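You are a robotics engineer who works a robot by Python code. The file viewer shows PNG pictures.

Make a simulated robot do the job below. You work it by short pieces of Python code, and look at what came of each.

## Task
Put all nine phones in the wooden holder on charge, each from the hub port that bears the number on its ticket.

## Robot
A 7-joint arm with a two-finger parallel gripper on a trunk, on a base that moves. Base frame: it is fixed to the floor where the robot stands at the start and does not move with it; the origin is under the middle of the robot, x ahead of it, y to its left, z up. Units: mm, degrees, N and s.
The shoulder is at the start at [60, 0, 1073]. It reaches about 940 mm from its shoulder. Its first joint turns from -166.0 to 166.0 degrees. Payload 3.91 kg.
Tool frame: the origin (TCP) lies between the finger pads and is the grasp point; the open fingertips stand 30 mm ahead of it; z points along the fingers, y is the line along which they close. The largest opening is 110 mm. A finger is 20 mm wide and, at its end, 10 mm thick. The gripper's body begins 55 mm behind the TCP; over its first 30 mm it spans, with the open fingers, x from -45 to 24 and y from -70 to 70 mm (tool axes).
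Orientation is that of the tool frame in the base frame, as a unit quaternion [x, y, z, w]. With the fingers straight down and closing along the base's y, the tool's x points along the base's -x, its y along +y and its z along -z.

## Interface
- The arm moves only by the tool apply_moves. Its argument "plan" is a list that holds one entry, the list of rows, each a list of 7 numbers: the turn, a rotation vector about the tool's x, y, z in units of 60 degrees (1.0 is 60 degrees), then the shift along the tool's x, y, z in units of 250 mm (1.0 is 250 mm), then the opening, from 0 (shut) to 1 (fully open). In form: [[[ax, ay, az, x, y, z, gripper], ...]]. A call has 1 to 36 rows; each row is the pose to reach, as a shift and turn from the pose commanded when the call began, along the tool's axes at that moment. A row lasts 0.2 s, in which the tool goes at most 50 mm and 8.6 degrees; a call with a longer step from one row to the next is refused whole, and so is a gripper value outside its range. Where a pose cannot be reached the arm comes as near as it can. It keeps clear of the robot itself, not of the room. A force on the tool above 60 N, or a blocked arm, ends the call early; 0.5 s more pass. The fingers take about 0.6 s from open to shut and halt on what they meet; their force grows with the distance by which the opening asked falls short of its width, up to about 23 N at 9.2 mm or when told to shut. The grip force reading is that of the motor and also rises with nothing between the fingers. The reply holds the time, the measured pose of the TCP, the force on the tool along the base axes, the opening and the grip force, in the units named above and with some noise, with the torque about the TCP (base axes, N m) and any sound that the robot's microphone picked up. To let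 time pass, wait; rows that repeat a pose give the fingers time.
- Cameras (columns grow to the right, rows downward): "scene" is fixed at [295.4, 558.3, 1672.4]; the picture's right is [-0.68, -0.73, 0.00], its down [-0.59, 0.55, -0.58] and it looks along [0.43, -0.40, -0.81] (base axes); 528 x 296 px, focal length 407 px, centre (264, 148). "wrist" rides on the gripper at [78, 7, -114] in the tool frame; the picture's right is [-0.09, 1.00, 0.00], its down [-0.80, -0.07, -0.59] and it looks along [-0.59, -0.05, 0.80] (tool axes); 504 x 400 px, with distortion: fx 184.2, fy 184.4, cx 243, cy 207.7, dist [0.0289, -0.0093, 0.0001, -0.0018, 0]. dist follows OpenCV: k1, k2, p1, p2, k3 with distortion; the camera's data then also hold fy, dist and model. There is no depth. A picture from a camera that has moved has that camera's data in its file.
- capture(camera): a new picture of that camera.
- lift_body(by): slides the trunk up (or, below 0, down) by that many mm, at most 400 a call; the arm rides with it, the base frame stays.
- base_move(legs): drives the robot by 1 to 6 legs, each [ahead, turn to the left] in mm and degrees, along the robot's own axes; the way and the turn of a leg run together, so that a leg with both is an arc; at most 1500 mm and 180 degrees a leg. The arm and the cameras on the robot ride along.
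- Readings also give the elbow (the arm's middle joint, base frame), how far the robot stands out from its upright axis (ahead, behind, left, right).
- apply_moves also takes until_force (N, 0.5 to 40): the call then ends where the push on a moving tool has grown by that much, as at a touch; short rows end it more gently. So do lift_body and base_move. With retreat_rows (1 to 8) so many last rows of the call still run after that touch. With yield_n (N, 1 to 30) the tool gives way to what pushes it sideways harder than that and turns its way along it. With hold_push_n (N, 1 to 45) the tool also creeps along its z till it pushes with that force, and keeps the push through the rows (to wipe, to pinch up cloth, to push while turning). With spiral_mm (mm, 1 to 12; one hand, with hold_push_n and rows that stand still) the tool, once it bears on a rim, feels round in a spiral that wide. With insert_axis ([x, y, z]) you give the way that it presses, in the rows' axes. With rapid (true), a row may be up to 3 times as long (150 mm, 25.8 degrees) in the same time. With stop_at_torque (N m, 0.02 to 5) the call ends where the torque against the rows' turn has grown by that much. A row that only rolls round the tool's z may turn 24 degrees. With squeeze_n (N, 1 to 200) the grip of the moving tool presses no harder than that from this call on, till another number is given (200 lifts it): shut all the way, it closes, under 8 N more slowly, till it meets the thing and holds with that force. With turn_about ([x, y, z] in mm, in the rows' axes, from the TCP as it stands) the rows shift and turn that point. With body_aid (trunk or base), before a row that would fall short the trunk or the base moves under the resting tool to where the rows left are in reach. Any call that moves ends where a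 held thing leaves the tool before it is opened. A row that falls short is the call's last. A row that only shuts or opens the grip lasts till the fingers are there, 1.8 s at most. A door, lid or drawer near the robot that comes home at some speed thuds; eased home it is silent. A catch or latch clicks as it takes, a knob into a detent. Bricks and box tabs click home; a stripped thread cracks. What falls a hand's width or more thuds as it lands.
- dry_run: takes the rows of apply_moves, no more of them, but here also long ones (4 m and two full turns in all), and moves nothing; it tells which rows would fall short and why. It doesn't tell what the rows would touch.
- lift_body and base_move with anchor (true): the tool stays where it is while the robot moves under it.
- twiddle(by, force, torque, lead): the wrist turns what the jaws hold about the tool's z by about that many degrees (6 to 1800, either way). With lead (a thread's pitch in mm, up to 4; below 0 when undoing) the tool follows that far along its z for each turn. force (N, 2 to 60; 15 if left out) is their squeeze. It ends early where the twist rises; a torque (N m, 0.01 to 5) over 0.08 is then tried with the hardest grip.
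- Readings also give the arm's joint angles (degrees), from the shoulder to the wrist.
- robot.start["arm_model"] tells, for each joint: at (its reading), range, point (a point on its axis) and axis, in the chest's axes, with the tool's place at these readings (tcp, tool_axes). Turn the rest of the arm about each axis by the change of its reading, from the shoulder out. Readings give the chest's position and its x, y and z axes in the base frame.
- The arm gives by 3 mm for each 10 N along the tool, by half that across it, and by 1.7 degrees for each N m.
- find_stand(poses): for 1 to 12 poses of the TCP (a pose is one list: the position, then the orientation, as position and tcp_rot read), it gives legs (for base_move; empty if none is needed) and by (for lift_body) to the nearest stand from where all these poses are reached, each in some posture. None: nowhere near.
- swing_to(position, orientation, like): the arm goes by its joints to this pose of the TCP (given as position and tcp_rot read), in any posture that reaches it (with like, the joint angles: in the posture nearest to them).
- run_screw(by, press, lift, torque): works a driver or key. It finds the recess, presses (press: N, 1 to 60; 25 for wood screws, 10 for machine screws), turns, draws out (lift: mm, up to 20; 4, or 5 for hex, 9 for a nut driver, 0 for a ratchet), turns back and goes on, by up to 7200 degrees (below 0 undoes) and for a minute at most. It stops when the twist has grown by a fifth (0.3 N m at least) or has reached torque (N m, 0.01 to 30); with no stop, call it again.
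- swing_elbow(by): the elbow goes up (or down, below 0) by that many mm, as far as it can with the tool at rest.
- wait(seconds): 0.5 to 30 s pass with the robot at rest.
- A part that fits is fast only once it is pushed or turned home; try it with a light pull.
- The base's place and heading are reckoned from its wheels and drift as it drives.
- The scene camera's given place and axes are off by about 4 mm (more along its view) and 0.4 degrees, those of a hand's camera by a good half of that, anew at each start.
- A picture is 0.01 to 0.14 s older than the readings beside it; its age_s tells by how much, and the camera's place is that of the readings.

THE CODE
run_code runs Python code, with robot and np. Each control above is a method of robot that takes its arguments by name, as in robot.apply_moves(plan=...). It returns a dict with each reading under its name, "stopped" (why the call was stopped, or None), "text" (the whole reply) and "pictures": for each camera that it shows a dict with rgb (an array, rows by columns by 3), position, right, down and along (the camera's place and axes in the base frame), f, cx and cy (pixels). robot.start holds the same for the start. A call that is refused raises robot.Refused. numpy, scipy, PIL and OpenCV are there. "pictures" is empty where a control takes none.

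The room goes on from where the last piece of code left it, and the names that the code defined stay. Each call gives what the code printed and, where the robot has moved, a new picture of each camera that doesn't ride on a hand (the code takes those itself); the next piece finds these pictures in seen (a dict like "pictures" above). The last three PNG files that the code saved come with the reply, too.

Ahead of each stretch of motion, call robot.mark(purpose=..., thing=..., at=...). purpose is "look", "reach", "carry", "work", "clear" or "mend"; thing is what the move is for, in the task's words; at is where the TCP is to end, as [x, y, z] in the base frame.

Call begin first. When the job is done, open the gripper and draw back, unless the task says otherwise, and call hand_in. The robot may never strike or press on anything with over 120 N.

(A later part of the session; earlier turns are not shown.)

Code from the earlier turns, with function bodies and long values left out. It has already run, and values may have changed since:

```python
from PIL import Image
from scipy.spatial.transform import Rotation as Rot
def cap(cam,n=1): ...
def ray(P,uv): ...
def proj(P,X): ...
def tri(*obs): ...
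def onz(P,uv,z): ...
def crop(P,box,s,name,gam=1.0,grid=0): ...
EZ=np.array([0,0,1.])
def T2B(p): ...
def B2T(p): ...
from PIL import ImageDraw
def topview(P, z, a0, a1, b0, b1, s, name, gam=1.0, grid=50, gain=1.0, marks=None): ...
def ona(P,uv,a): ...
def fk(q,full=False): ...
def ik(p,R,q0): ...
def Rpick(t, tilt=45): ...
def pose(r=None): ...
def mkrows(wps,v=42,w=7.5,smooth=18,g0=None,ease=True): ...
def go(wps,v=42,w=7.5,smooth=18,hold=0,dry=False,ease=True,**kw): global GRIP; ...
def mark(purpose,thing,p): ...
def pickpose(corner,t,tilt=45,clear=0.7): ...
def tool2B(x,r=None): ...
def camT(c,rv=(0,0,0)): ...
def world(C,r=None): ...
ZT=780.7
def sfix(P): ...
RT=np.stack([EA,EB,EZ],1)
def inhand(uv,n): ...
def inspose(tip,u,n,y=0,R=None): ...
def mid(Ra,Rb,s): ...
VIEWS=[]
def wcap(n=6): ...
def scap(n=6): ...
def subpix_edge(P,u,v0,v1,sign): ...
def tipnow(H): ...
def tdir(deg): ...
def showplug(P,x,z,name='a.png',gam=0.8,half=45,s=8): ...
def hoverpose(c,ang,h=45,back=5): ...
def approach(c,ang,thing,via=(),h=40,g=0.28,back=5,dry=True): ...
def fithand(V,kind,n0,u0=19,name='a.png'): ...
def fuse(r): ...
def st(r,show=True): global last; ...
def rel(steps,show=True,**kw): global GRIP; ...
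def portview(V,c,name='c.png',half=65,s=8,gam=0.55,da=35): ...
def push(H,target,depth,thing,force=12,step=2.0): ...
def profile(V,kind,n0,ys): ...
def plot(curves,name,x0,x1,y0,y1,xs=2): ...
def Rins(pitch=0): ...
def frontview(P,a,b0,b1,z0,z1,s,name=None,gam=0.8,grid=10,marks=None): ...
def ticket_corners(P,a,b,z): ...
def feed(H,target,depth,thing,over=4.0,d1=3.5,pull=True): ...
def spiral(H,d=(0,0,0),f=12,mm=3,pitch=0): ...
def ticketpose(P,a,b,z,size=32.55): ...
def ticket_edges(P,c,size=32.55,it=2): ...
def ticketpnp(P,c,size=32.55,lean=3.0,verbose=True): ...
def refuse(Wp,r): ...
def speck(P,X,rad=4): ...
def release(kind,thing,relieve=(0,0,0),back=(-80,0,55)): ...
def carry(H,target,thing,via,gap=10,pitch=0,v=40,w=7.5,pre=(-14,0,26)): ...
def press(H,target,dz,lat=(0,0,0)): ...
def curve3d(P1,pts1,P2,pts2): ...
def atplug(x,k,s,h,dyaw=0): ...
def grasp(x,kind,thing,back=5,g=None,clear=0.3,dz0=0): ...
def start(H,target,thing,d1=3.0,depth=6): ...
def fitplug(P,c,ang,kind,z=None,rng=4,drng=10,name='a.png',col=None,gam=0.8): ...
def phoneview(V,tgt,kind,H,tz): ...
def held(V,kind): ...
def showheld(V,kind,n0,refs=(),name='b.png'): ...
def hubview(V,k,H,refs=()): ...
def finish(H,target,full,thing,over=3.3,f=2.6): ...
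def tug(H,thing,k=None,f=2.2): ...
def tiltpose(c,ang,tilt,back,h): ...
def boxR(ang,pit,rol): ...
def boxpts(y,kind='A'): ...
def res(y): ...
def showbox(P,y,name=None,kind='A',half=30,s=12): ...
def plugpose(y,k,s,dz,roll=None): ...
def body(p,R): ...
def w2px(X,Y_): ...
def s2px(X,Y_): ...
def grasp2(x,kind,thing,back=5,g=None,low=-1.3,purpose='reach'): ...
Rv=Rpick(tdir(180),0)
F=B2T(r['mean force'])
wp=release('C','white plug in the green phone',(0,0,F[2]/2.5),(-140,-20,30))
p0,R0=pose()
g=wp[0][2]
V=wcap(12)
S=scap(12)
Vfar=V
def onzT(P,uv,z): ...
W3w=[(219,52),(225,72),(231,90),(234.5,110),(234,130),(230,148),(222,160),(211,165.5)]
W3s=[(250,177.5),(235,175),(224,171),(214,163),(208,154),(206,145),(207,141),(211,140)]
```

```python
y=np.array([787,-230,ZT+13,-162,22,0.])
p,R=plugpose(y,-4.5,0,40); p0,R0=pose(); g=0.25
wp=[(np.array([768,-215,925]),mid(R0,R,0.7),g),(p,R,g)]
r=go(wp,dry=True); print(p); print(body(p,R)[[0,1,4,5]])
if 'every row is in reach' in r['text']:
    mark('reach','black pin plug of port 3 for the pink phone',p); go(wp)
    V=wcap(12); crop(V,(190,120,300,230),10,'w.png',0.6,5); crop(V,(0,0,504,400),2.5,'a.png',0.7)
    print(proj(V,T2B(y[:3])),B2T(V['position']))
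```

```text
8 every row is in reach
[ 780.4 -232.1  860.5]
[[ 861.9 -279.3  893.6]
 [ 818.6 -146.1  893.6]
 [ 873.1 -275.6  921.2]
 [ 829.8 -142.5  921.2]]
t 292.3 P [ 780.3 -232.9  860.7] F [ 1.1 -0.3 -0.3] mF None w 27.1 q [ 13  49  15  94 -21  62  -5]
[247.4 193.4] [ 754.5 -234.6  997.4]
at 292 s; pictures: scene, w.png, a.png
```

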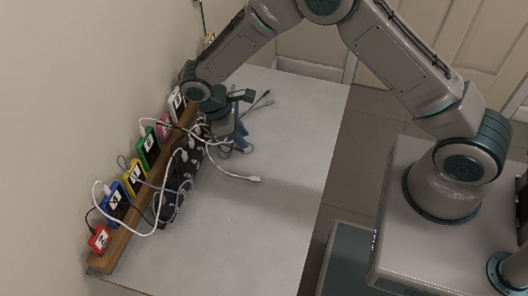

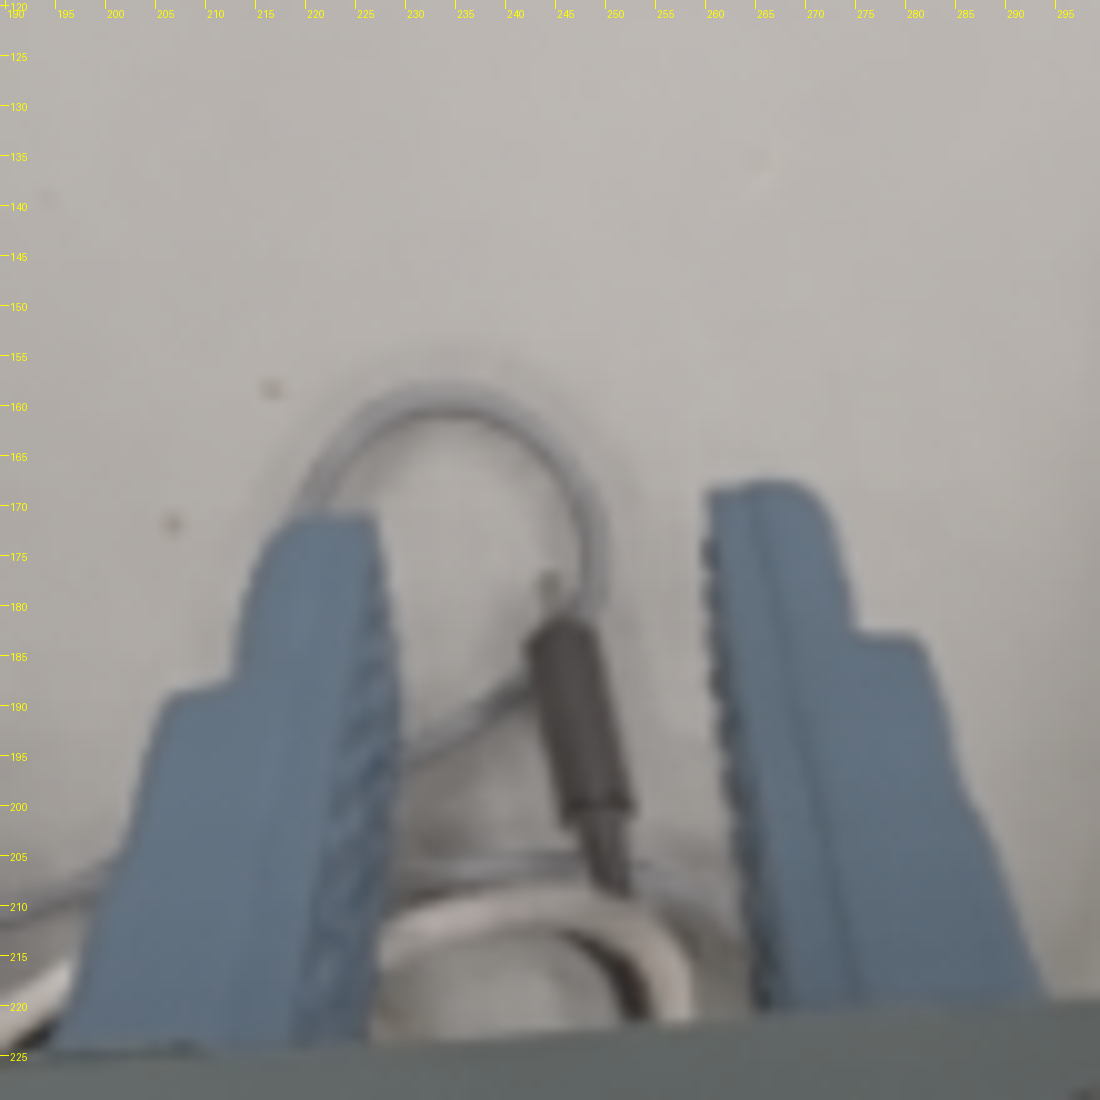

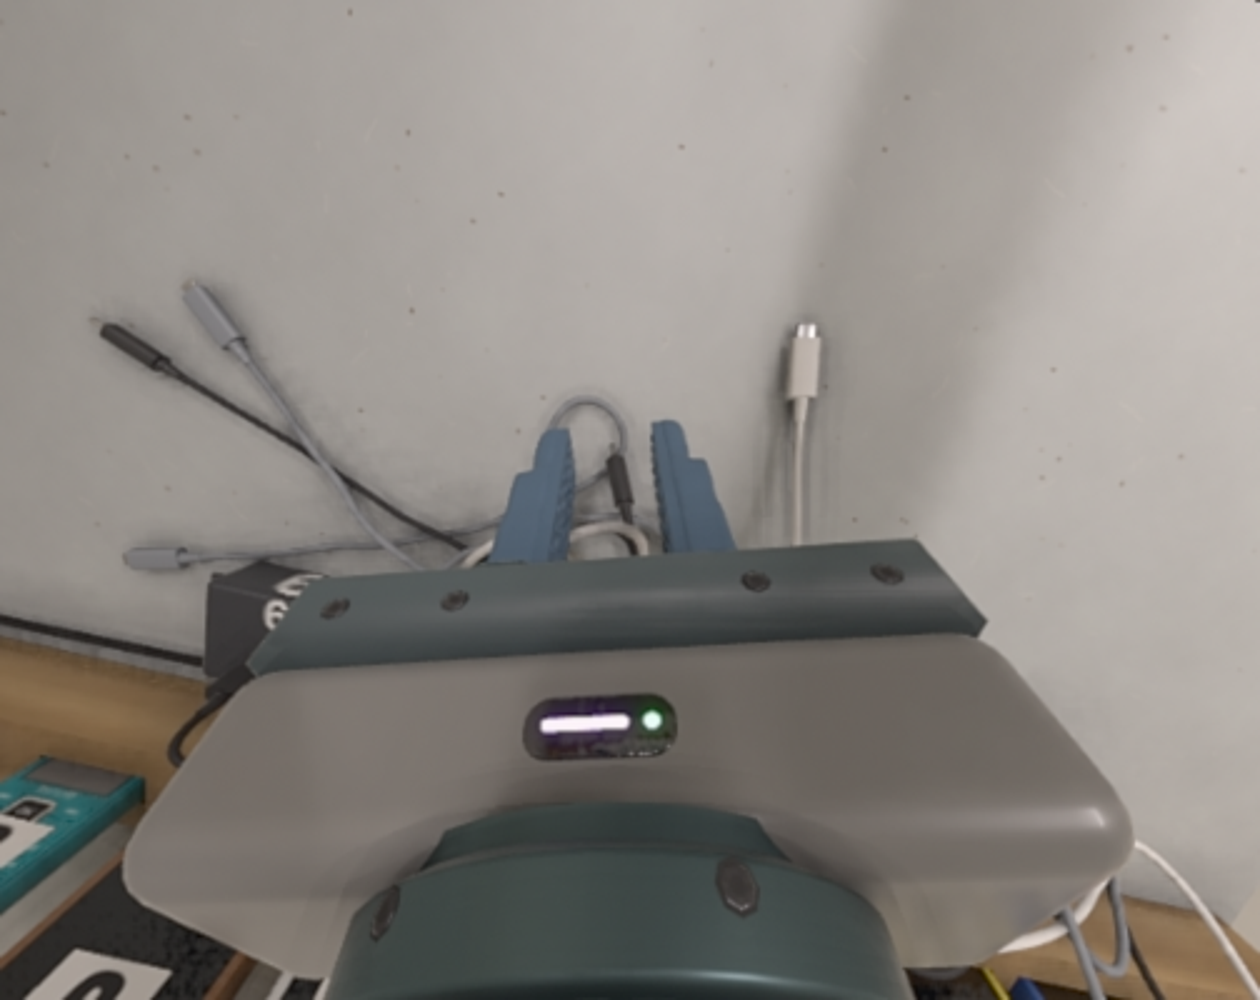

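```python
Q={}
for n_,a_,b_ in [('speck1',(206.7,171.8),(134,90)),('speck2',(216.7,158.4),(132.3,74)),('tip',(244.3,176.9),(165.2,84.2)),('front',(245.6,183.3),(167.9,89.9)),('rear',(249.4,201.0),(177.2,108.5)),('G3 under relief',(250.3,206),(178.2,112.2)),('W3 bight',(243,210),(172,128.8))]:
    X,e=tri((V,np.array(a_)),(Vfar,np.array(b_))); Q[n_]=B2T(X); print(n_,B2T(X),round(B2T(X)[2]-ZT,1),e)
d=Q['front']-Q['rear']; print(np.linalg.norm(d),np.degrees(np.arctan2(d[1],d[0])),np.degrees(np.arcsin(-d[2]/np.linalg.norm(d))))
I=Image.new('RGB',(1400,800)); I.paste(crop(V,(230,170,265,210),20,None,0.55,5),(0,0)); I.paste(crop(Vfar,(155,78,190,118),20,None,0.55,5),(700,0)); I.save('a.png')
```

```text
speck1 [ 776.3 -280.7  782. ] 1.3 [array([0.5, 0.7]), array([-0.8, -0.5])]
speck2 [ 758.9 -272.5  781.9] 1.2 [array([0.4, 0.7]), array([-0.8, -0.5])]
tip [ 772.  -236.9  783.5] 2.8 [array([0.6, 1.1]), array([-1.1, -0.9])]
front [ 777.7 -234.2  787.6] 6.9 [array([0.2, 0.5]), array([-0.5, -0.4])]
rear [ 793.6 -225.7  803.7] 23.0 [array([0.3, 0.8]), array([-0.6, -0.6])]
G3 under relief [ 797.  -224.2  808.1] 27.4 [array([0., 0.]), array([-0., -0.])]
W3 bight [ 797.4 -229.6  839.9] 59.2 [array([1.3, 3.1]), array([-2.1, -1.9])]
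24.215139153631974 -151.7861029204039 41.8189472656443
at 292 s; pictures: a.png
```

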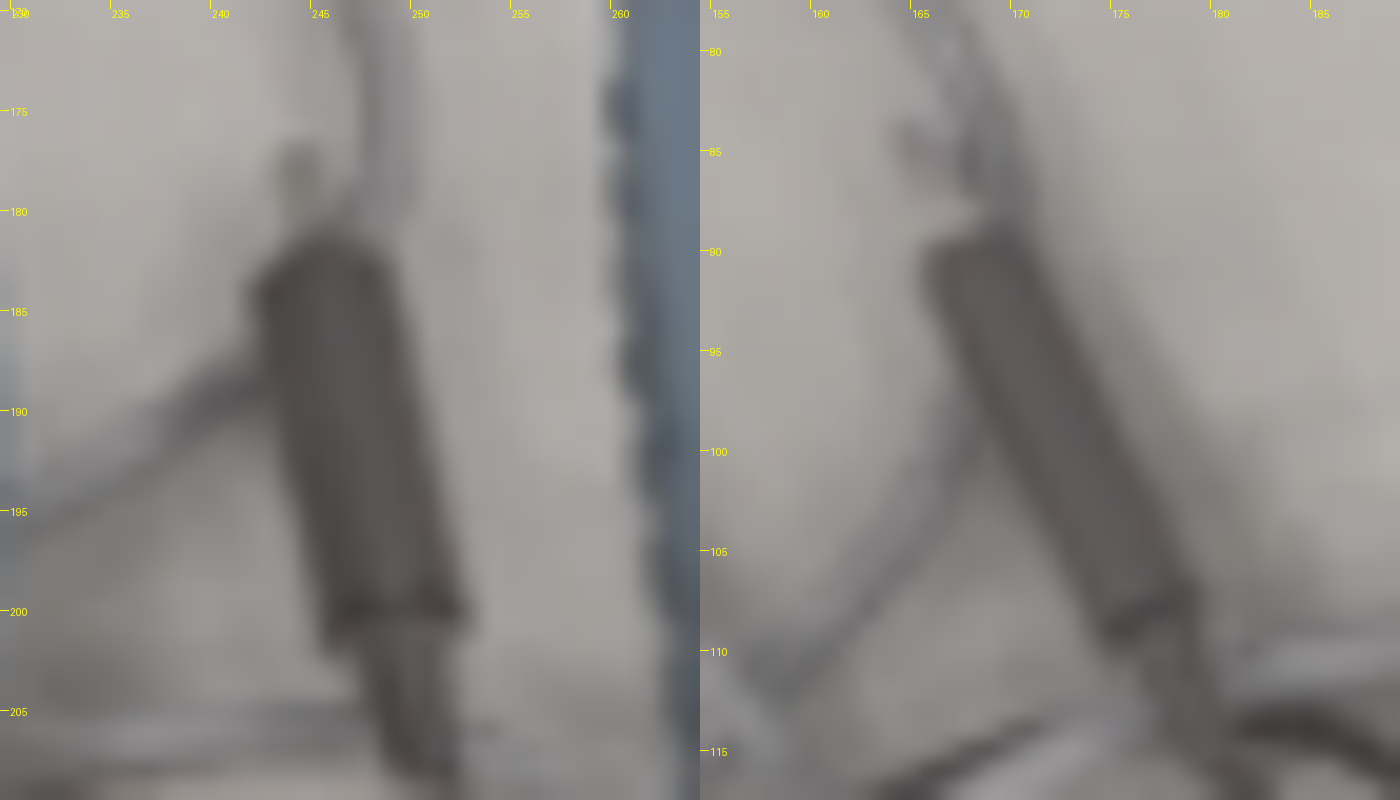

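```python
y=np.array([785.9,-229.9,ZT+13.8,-153,40,0.])
pg,Rg=plugpose(y,-4.5,0,-5.0); print(pg,Rg[:,2]); Vh1=V
t=tdir(-153); g=20/110
wp=[(pg+t*6+[0,0,32],Rg,g),(pg+t*2.5+[0,0,13],Rg,g)]
r=go(wp,dry=True,v=20)
if 'every row is in reach' in r['text']:
    mark('reach','black pin plug of port 3 for the pink phone',pg); go(wp,v=20,smooth=8)
    V=wcap(12)
    def showpin(P,y,name=None,half=28,s=14):
        Rb=boxR(*y[3:6]); c=np.array(y[:3]); uv0=proj(P,T2B(c)).astype(int); box=(uv0[0]-half,uv0[1]-half,uv0[0]+half,uv0[1]+half)
        I=crop(P,box,s,None,0.6,5); D=ImageDraw.Draw(I); th=np.linspace(0,2*np.pi,30)
        for k,r_ in [(-12.2,3.75),(12.2,3.75),(20.7,1.0)]:
            X=c+(Rb@np.array([k+0*th,r_*np.cos(th),r_*np.sin(th)])).T; q=(proj(P,T2B(X))-box[:2]+.5)*s; D.line([tuple(k_) for k_ in q],fill=(255,0,0))
        if name: I.save(name)
        return I
    I=Image.new('RGB',(784*2,784)); I.paste(showpin(Vh1,y),(0,0)); I.paste(showpin(V,y),(784,0)); I.save('a.png')
```

```text
[ 787.4 -229.1  821.4] [-0.1 -0.  -1. ]
6 every row is in reach
t 294.0 P [ 785.7 -230.1  835.1] F [ 0.2 -0.   0.2] mF None w 20.3 q [ 18  45  18 106 -25  38 -12]
at 294 s; pictures: scene, a.png
```

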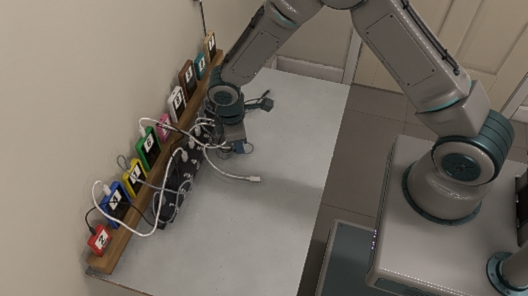

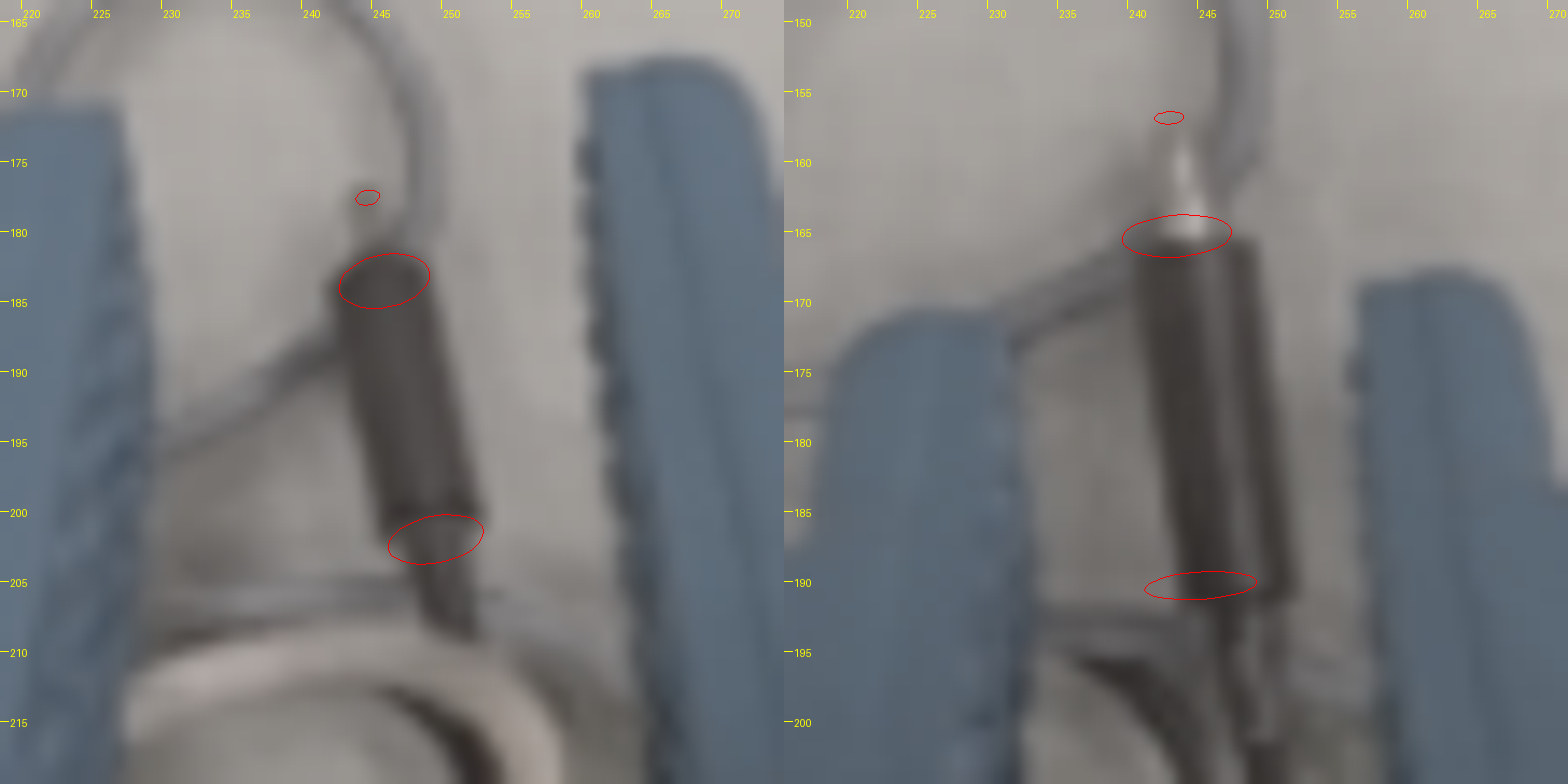

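```python
for p_ in (15,20,25,30,35,40):
    s_=np.sin(np.radians(p_)); zf=max(0.9+8.5*s_,3.75*np.cos(np.radians(p_)))
    f=onzT(V,(244.8,165.9),ZT+zf); r_=onzT(V,(248,191.4),ZT+zf+24.4*s_); d=f-r_
    print(p_,f,r_,round(np.linalg.norm(d),2),round(np.degrees(np.arctan2(d[1],d[0])),1))
print(B2T(V['position']))
S=scap(24); 
I=Image.new('RGB',(1600,900)); I.paste(crop(V,(225,150,270,205),16,None,0.55,5),(0,0)); I.paste(crop(S,(205,120,265,180),14,None,0.7,5),(740,0)); I.save('a.png')
I=Image.new('RGB',(480*3,720),'white')
for j,Q_ in enumerate([VIEWS[16],VIEWS[17],VIEWS[18]]): I.paste(fithand(Q_,'P',-24.5-3.4,name=None),(480*j,0))
I.save('b.png')
```

```text
15 [ 778.3 -232.6  784.3] [ 799.5 -220.4  790.6] 25.25 -150.2
20 [ 778.3 -232.6  784.5] [ 798.5 -220.9  792.9] 24.85 -150.0
25 [ 778.  -232.7  785.2] [ 797.3 -221.4  795.5] 24.6 -149.8
30 [ 777.8 -232.8  785.9] [ 796.2 -222.   798.1] 24.54 -149.5
35 [ 777.6 -232.9  786.5] [ 795.1 -222.5  800.5] 24.66 -149.3
40 [ 777.5 -232.9  787.1] [ 794.1 -223.   802.7] 24.93 -149.0
[ 724.6 -255.5  957.6]
at 294 s; pictures: a.png, b.png
```

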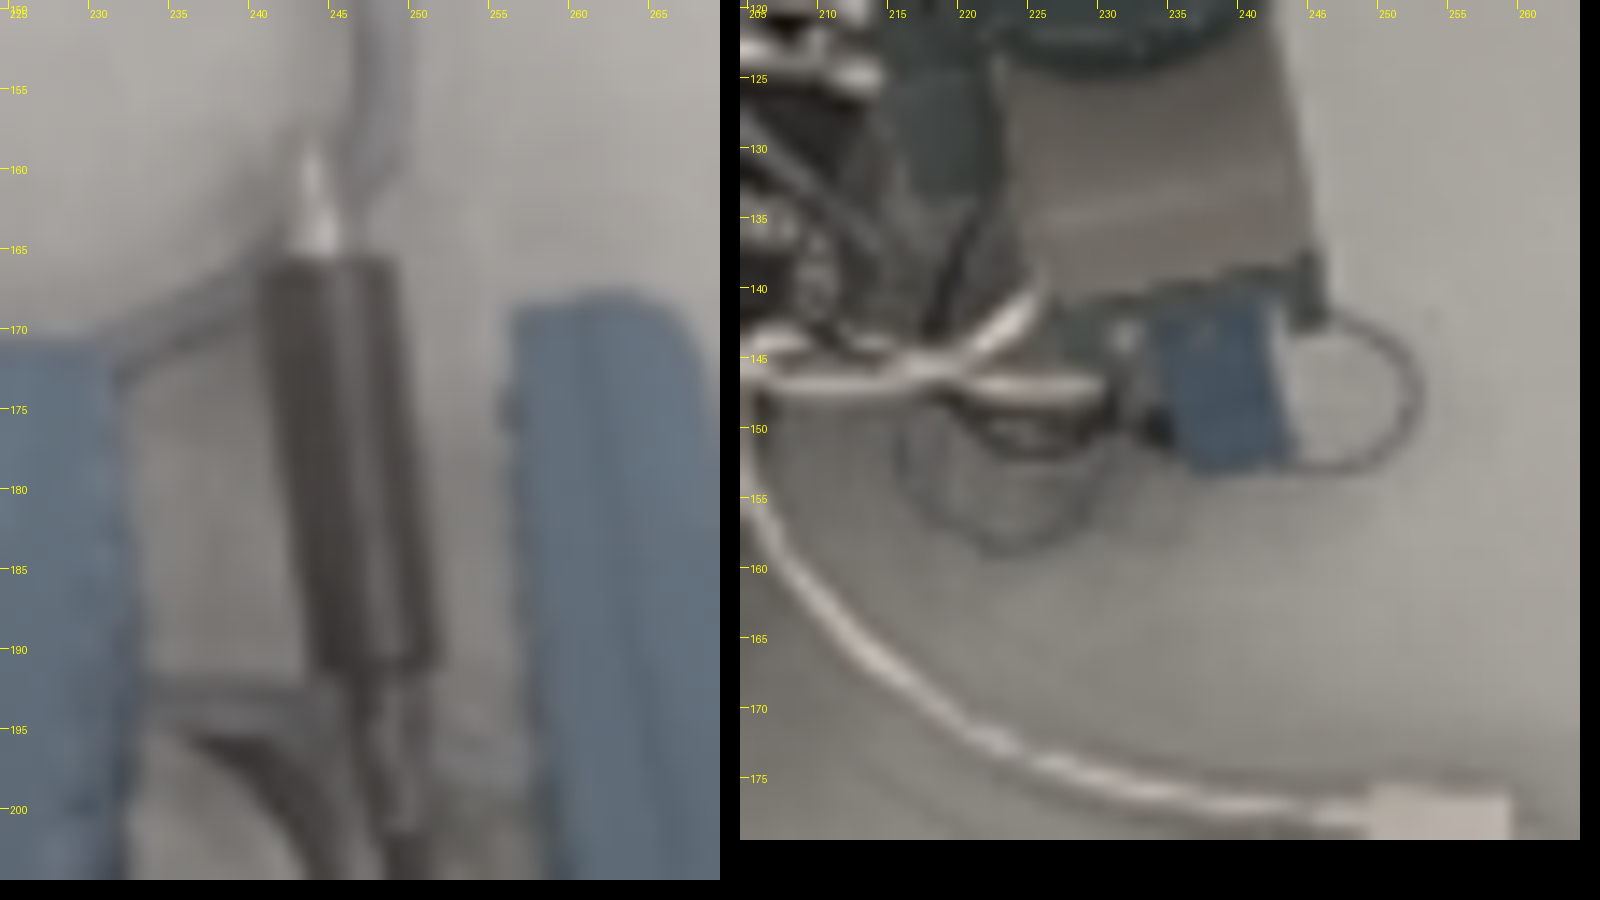

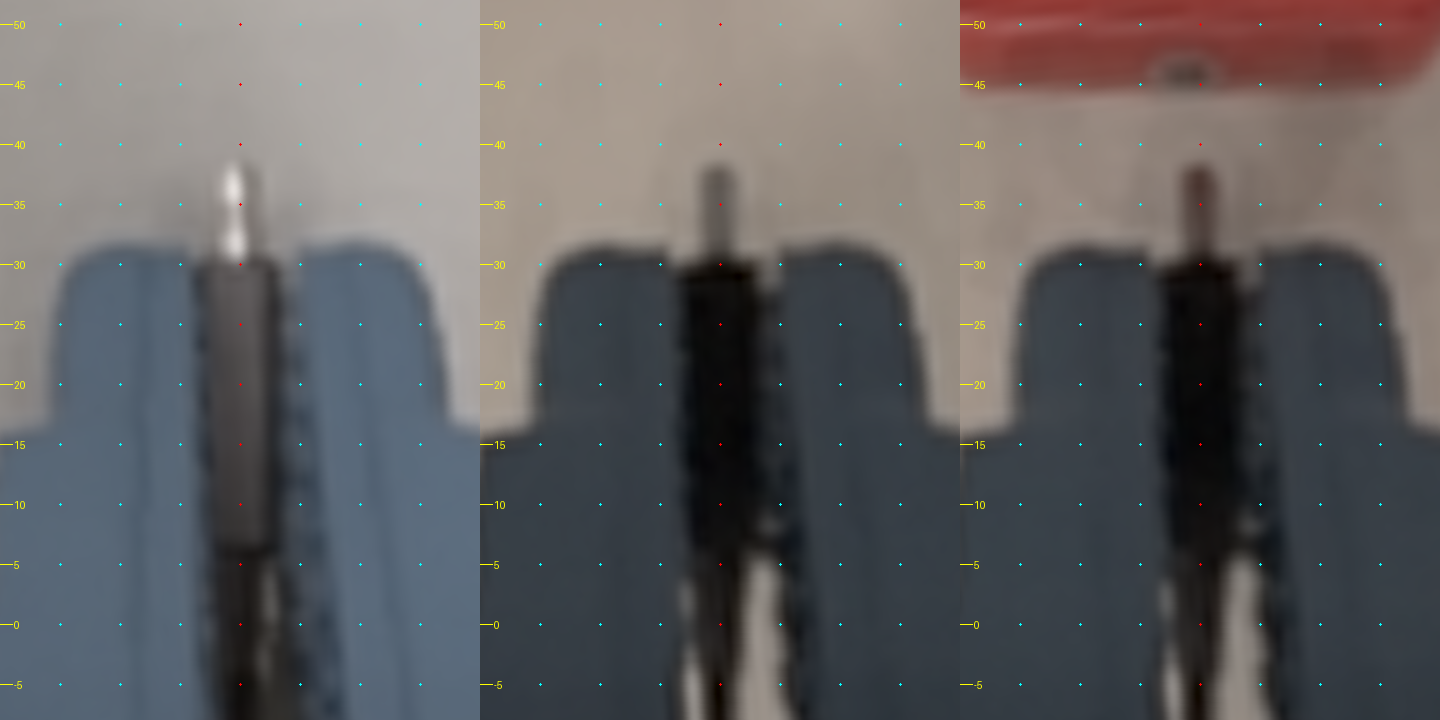

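```python
for p_,r_ in [(40,(793.6,-225.7,802.5)),(30,(796.2,-222,798.1)),(25,(797.3,-221.4,795.5)),(20,(798.5,-220.9,792.9)),(15,(799.5,-220.4,790.6))]: print(p_,proj(S,T2B(np.array(r_))))
f=np.array([778.2,-232.6,ZT+4.5]); Rb=boxR(-150,19,0); y=np.array([*(f-Rb[:,0]*12.2),-150,19,0])
pg,Rg=plugpose(y,-4.5,0,-2.3); print(pg)
g=17/110; Vh2=V
go([(pg+[0,0,6],Rg,g),(pg,Rg,g)],v=10,w=5,smooth=5)
V=wcap(12); S=scap(24)
p,R=pose(); print('corner',Rb.T@(p+30*R[:,2]-10*R[:,0]-y[:3])+[0,0,3.75], (p+30*R[:,2]-10*R[:,0])[2]-ZT)
I=Image.new('RGB',(1640,840)); I.paste(showpin(V,y),(0,0)); I.paste(crop(S,(205,120,265,180),14,None,0.7,5),(800,0)); I.save('a.png')
```

```text
40 [235.1 149.7]
30 [233.8 151.5]
25 [233.4 152.2]
20 [233.  152.8]
15 [232.6 153.4]
[ 797.2 -221.6  816.3]
t 296.0 P [ 798.4 -222.2  815.8] F [ 0.3 -0.1 -0.2] mF None w 16.6 q [  8  56  14  89 -26  63 -11]
corner [-5.2  1.1 -3.1] 3.705583438120925
at 296 s; pictures: scene, a.png
```

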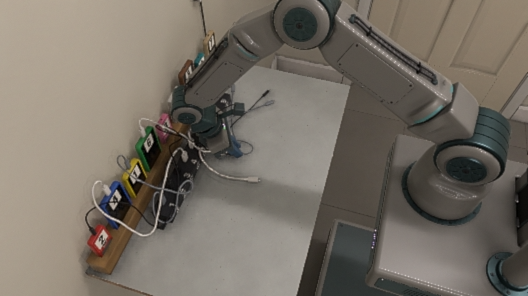

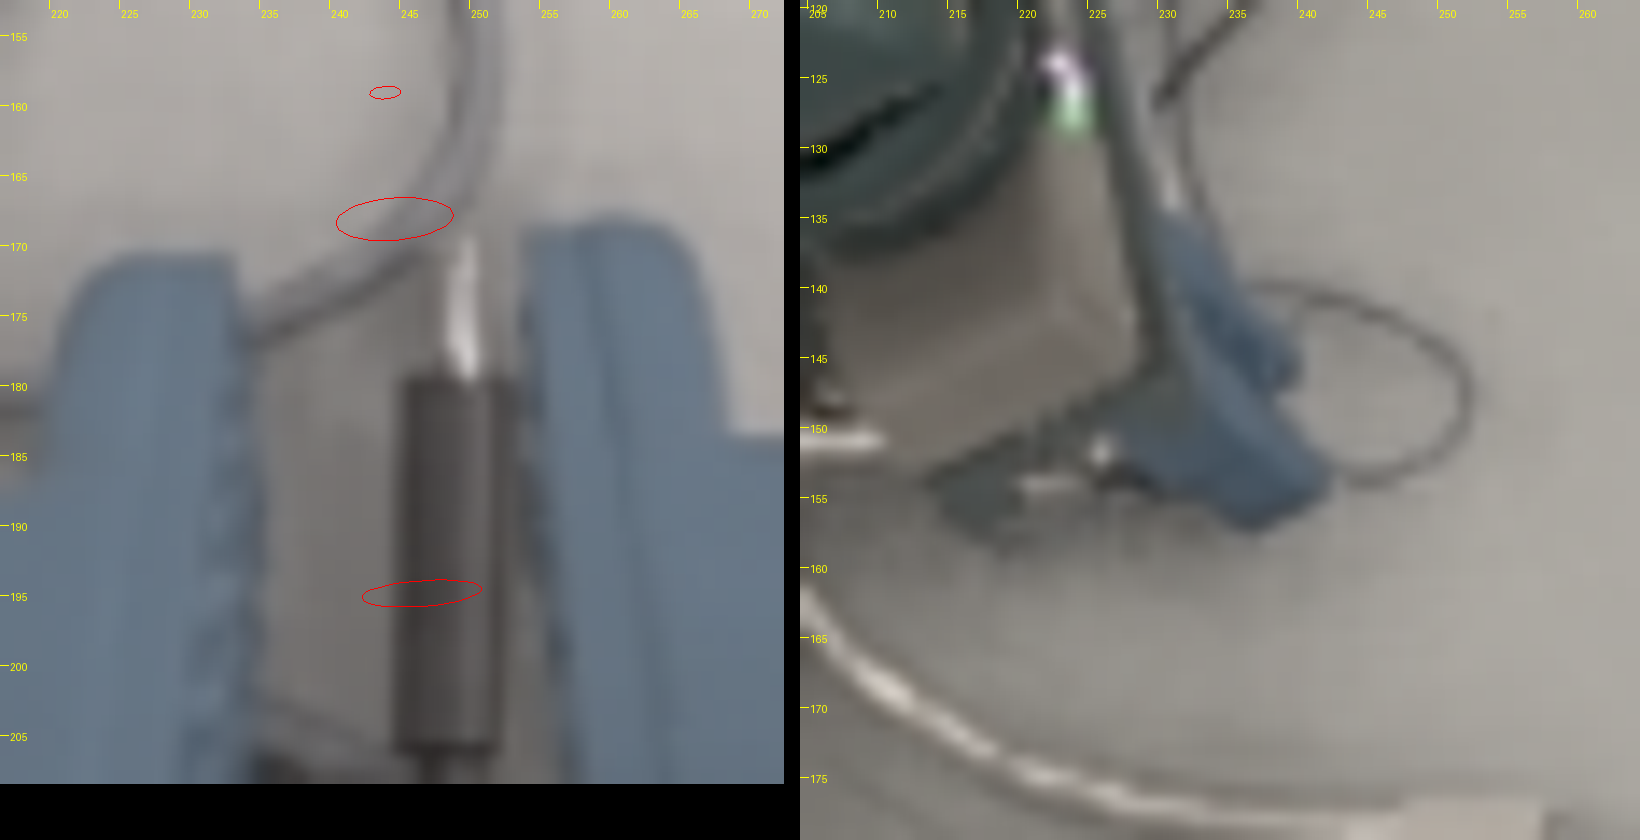

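```python
for p_ in (0,5,10,15):
    s_=np.sin(np.radians(p_)); zf=3.75
    f=onzT(V,(248.9,179.6),ZT+zf); r_=onzT(V,(248.4,206.3),ZT+zf+24.4*s_); d=f-r_
    print(p_,f,r_,round(np.linalg.norm(d),2),round(np.degrees(np.arctan2(d[1],d[0])),1),proj(S,T2B(r_)))
f=onzT(V,(248.9,179.6),ZT+3.75); r_=onzT(V,(248.4,206.3),ZT+3.75+3); d=f-r_; hd=np.degrees(np.arctan2(d[1],d[0]))
y=np.array([*((f+r_)/2),hd,7,0])
pg,Rg=pickpose(y[:3]-tdir(hd)*7.6,tdir(hd),tilt=21,clear=1.2); p,R=pose()
piv=np.array([-35,0,-60]); print('body edge now',p+R@piv,'then',pg+Rg@piv,'tcp',pg)
pi_,Ri=inspose([971,-193,896],38,-16,0,R=Rins(-17)); print(pi_)
print(robot.find_stand(poses=[[*map(float,T2B(pi_)),*map(float,Rot.from_matrix(RT@Ri).as_quat())]])['text'])
```

```text
0 [ 785.7 -224.9  784.5] [ 808.2 -214.8  784.5] 24.61 -155.7 [229.  155.6]
5 [ 785.7 -224.9  784.5] [ 807.8 -214.9  786.6] 24.31 -155.7 [229.1 155.1]
10 [ 785.7 -224.9  784.5] [ 807.4 -215.   788.7] 24.21 -155.6 [229.2 154.6]
15 [ 785.7 -224.9  784.5] [ 807.1 -215.2  790.8] 24.29 -155.5 [229.3 154.2]
body edge now [ 848.4 -193.6  854.6] then [ 854.3 -193.9  857. ] tcp [ 804.9 -216.2  813.5]
[ 944.6 -193.   927.7]
legs: []
by: 0.0
at 296 s; pictures: scene
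```

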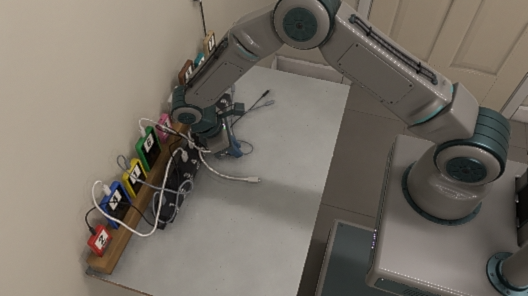

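```python
pg,Rg=pickpose(y[:3]-tdir(hd)*7.4,tdir(hd),tilt=20,clear=0.8)
mark('reach','black pin plug of port 3 for the pink phone',pg)
go([(pg+[0,0,1.5],Rg,g),(pg,Rg,g)],v=7,w=4,smooth=3)
V=wcap(12); p,R=pose(); c=p+30*R[:,2]-10*R[:,0]; print('corner',(c-y[:3])@tdir(hd),(c-y[:3])@np.cross(EZ,tdir(hd)),c[2]-ZT)
showpin(V,y,'a.png')
```

```text
t 297.1 P [ 803.7 -216.9  812.7] F [-0.1 -0.6  0.7] mF None w 16.6 q [ 10  54  14  91 -24  57  -8]
corner -6.6807783367570925 0.1794984555205441 0.42083930208775655
at 297 s; pictures: scene, a.png
```

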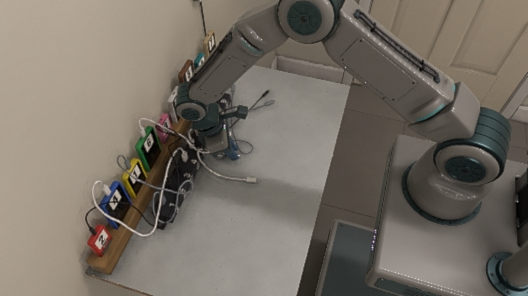

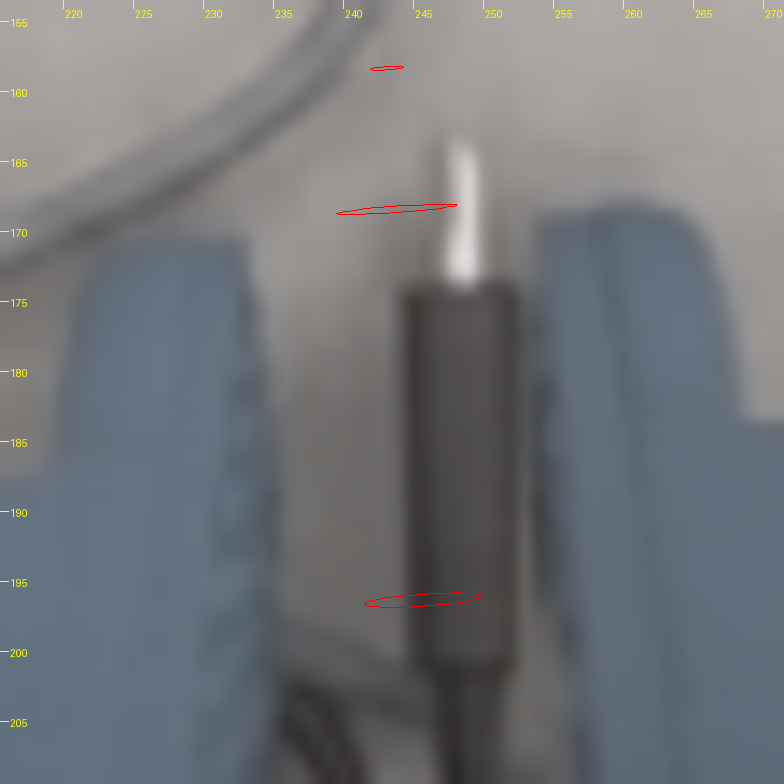

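```python
p0,R0=pose(); sdv=R0[:,1]
rel([(sdv*1.5,10/110),(sdv*2,0),(sdv*2,0)])
p0,R0=pose(); c0=p0+30*R0[:,2]-10*R0[:,0]; print(c0)
pa,Ra=pickpose(np.array([765,-218,0]),tdir(-168),tilt=26,clear=5)
pb,Rb_=pickpose(np.array([712,-217,0]),tdir(-178),tilt=40,clear=5)
wp=[(p0+[-4,0,4],R0,0),(pa,Ra,0),(pb,Rb_,0)]
r=go(wp,dry=True,v=20,w=6)
mark('carry','black pin plug of port 3, drawn clear of the tangle',pb)
r=go(wp,v=20,w=6,smooth=10,until_force=2.5)
r=robot.wait(seconds=0.5); st(r)
V=wcap(8); S=scap(16); crop(V,(0,0,504,400),2.5,'w.png',0.7); crop(S,(110,80,290,210),8,'s.png',0.7)
```

```text
t 298.0 P [ 803.7 -215.9  813.4] F [0.1 0.3 1.3] mF None w 6.9 q [ 10  54  14  91 -24  57  -8]
[ 802.9 -216.4  781.8]
7 every row is in reach
t 301.7 P [ 723.4 -215.6  813.6] F [ 0.6 -0.2  0.3] mF None w 6.9 q [ 11  57  12  92 -13  72   6]
t 302.2 P [ 723.6 -215.7  813.6] F [ 0.5 -0.7  0.5] mF [ 0.5 -0.2  0.2] w 6.9 q [ 11  57  12  92 -13  72   6]
at 302 s; pictures: scene, w.png, s.png
```

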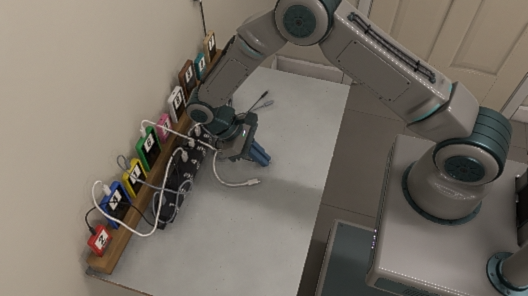

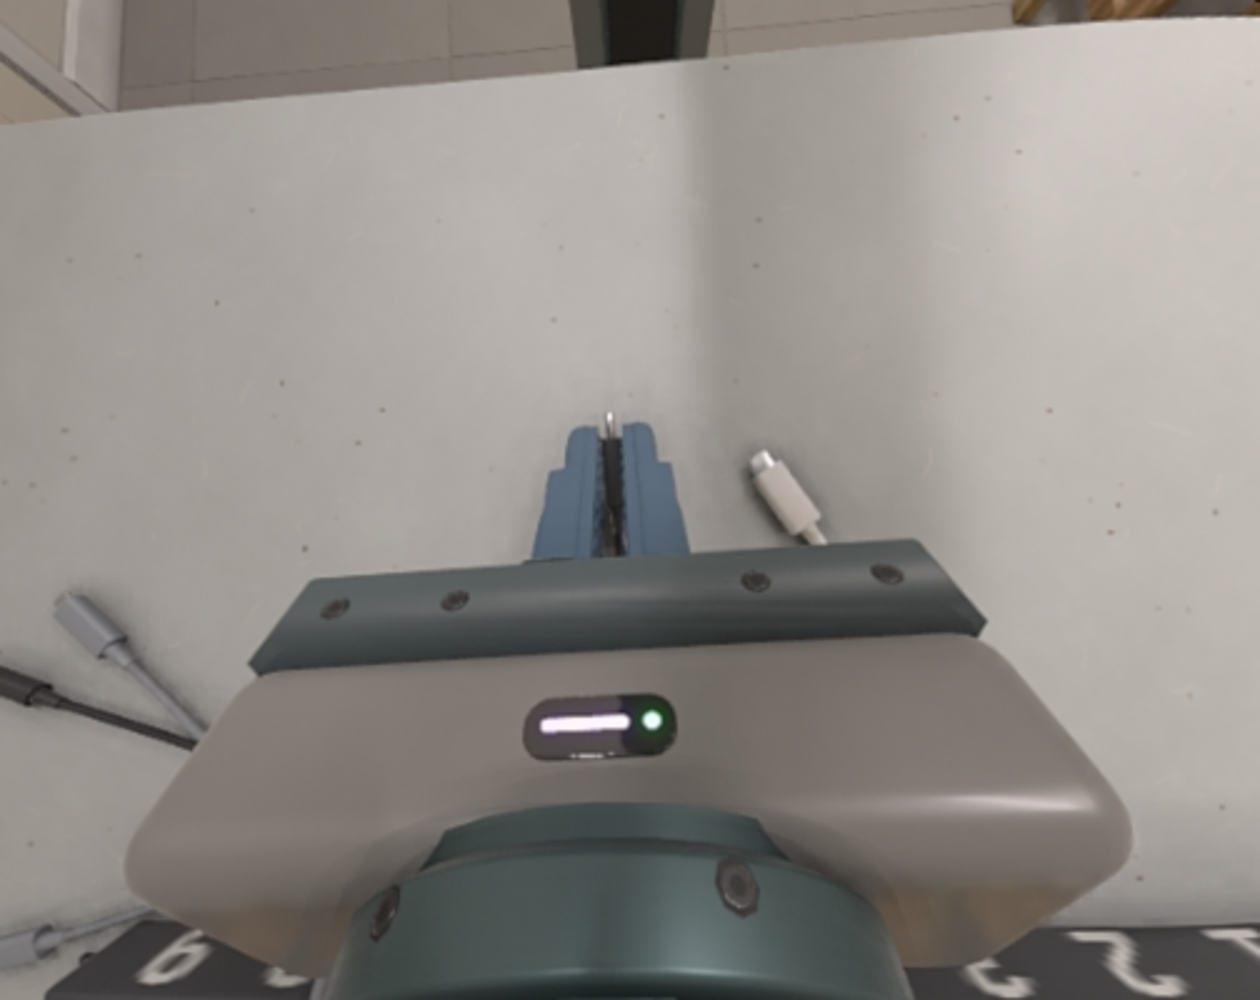

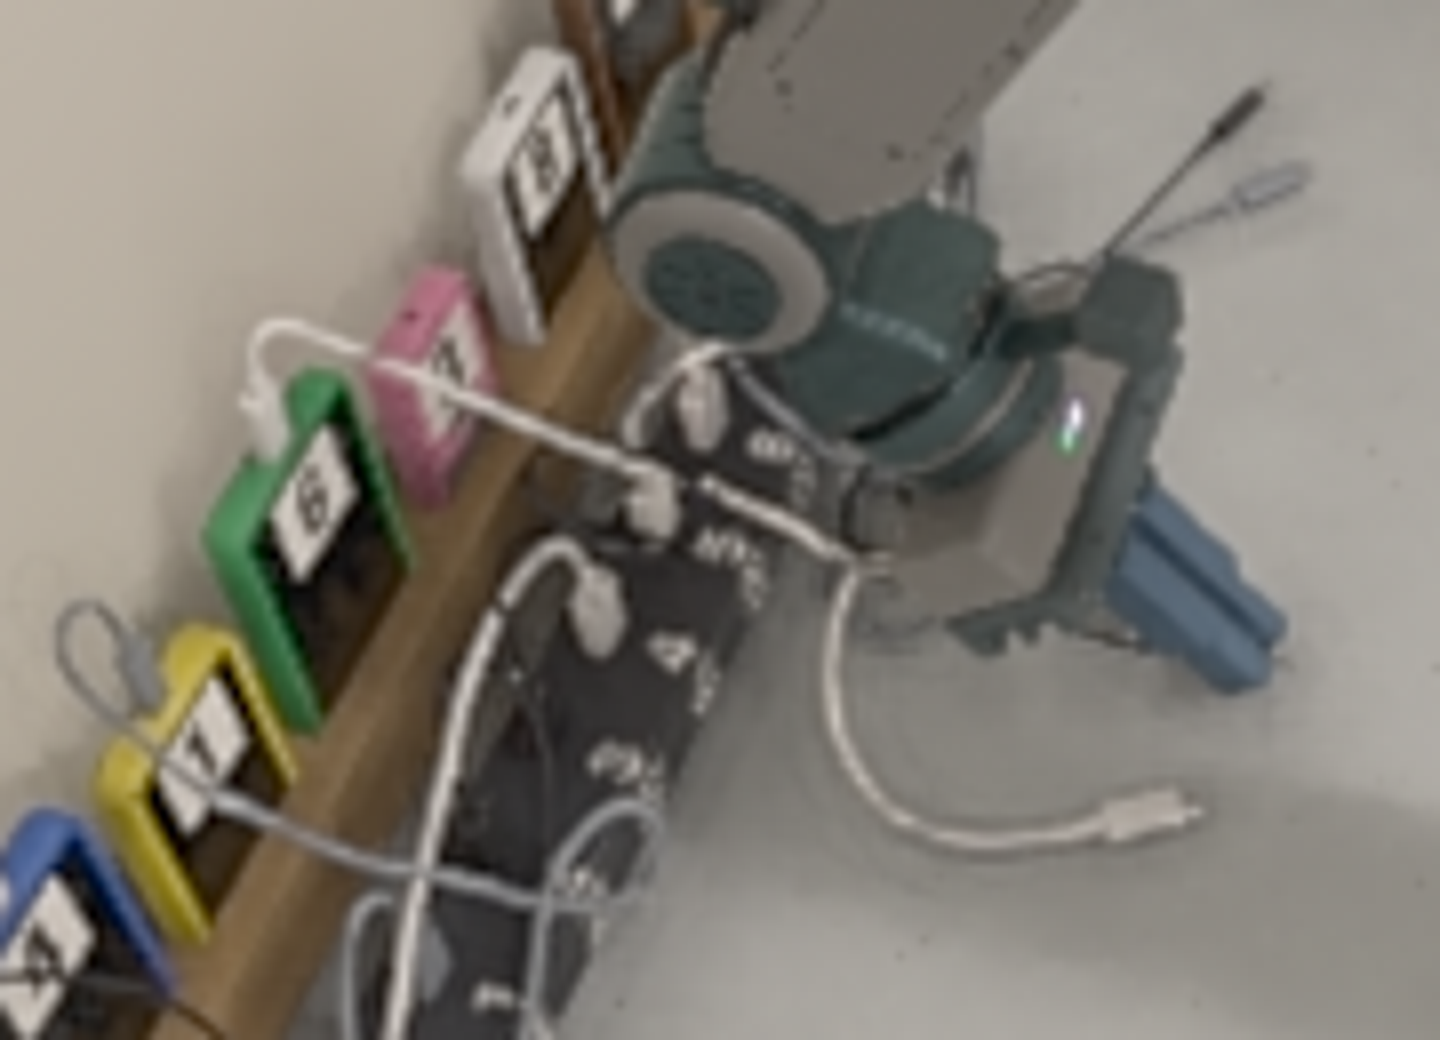

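```python
p0,R0=pose(); c0=p0+30*R0[:,2]-10*R0[:,0]
pa,Ra=pickpose(np.array([c0[0]+2,c0[1],0]),tdir(-178),tilt=45,clear=1.6)
mark('reach','black pin plug of port 3 for the pink phone',pa)
rel([((0,0,-1.2),0),((0,0,-1.2),18/110)],show=False)
go([(pa,Ra,18/110)],v=8,w=4)
V=wcap(10); p,R=pose(); c=p+30*R[:,2]-10*R[:,0]; print(c)
topview(V,ZT+3.75,670,780,-260,-150,9,'tv.png',grid=10,gam=0.7)
```

```text
t 303.8 P [ 728.  -215.6  811.4] F [0.3 0.8 0.3] mF None w 18.0 q [ 10  61  12  88 -13  79   5]
[ 713.9 -216.2  783.1]
at 304 s; pictures: scene, tv.png
```

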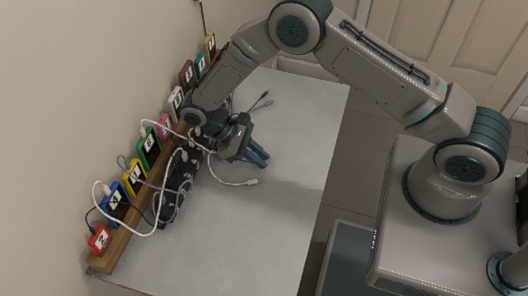

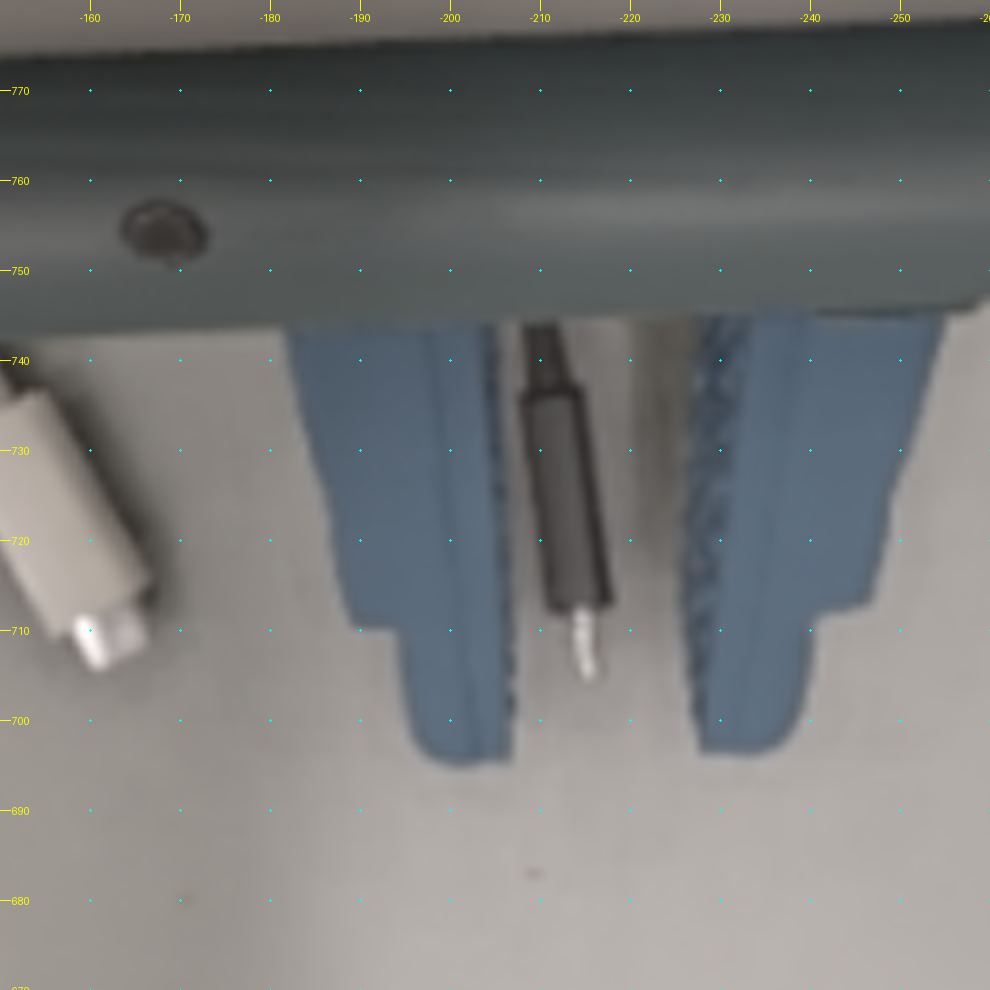

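```python
x=fitplug(V,(724.3,-212.8),-172.5,'P',z=ZT+3.75,name=None)
p,R=hoverpose(x[:2],x[2],0,5.2); g=16/110
go([(p+[0,0,1.8],R,g),(p+[0,0,-0.5],R,g)],v=8,w=4,smooth=4,hold=2)
V=wcap(10); p,R=pose(); c=p+30*R[:,2]-10*R[:,0]; print(c)
x=fitplug(V,x[:2],x[2],'P',z=ZT+3.75,rng=6,name='a.png'); print('back',-(c-[x[0],x[1],0])@tdir(x[2]))
```

```text
fit a,b,ang,w,l [ 724.5 -212.8 -172.3    7.5   25.1] score 4.77
t 305.1 P [ 743.2 -209.1  808.6] F [ 0.4 -0.5  3.5] mF [-0.3 -0.3  2.8] w 15.9 q [  8  62  12  84 -16  81   3]
[ 729.1 -211.   780.4]
fit a,b,ang,w,l [ 724.6 -212.4 -172.6    7.6   25.5] score 4.80
back 4.58720365899405
at 305 s; pictures: scene, a.png
```

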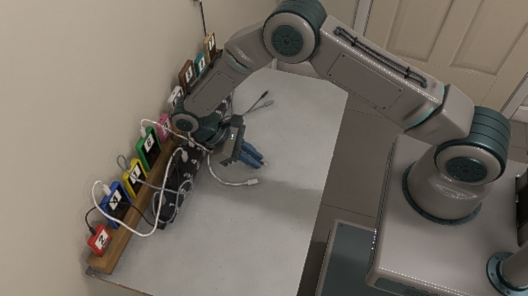

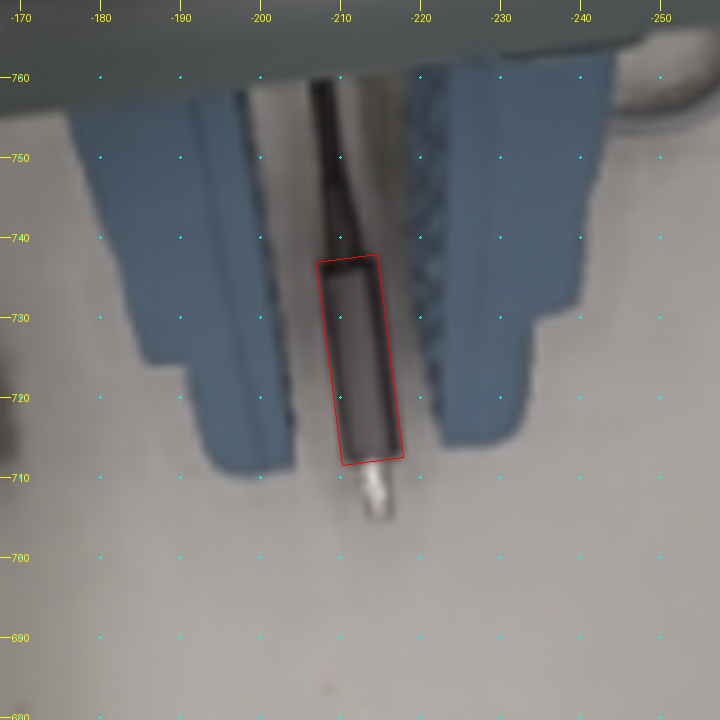

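```python
zc=pose()[0][2]; r=rel([((0,0,0.6),12/110),((0,0,0.6),0),((0,0,0.6),0),((0,0,0.6),0)]); print(r['gripper_force'])
V=wcap(10); Vh=V; n0=-24.53-max(0,pose()[0][2]-zc-0.1)*0.5; print(n0)
I=Image.new('RGB',(480*2,720),'white')
for j,Q_ in enumerate([VIEWS[16],V]): I.paste(fithand(Q_,'P',-24.5-3.4,name=None),(480*j,0))
I.save('a.png'); showheld(V,'P',n0,[VIEWS[16]])
```

```text
t 306.5 P [ 743.6 -208.8  808.5] F [-0.8  1.1  3.3] mF [-0.6  1.3  3.9] w 7.0 q [  8  63  12  84 -16  81   3]
22.7
-24.53
at 307 s; pictures: scene, a.png, b.png
```

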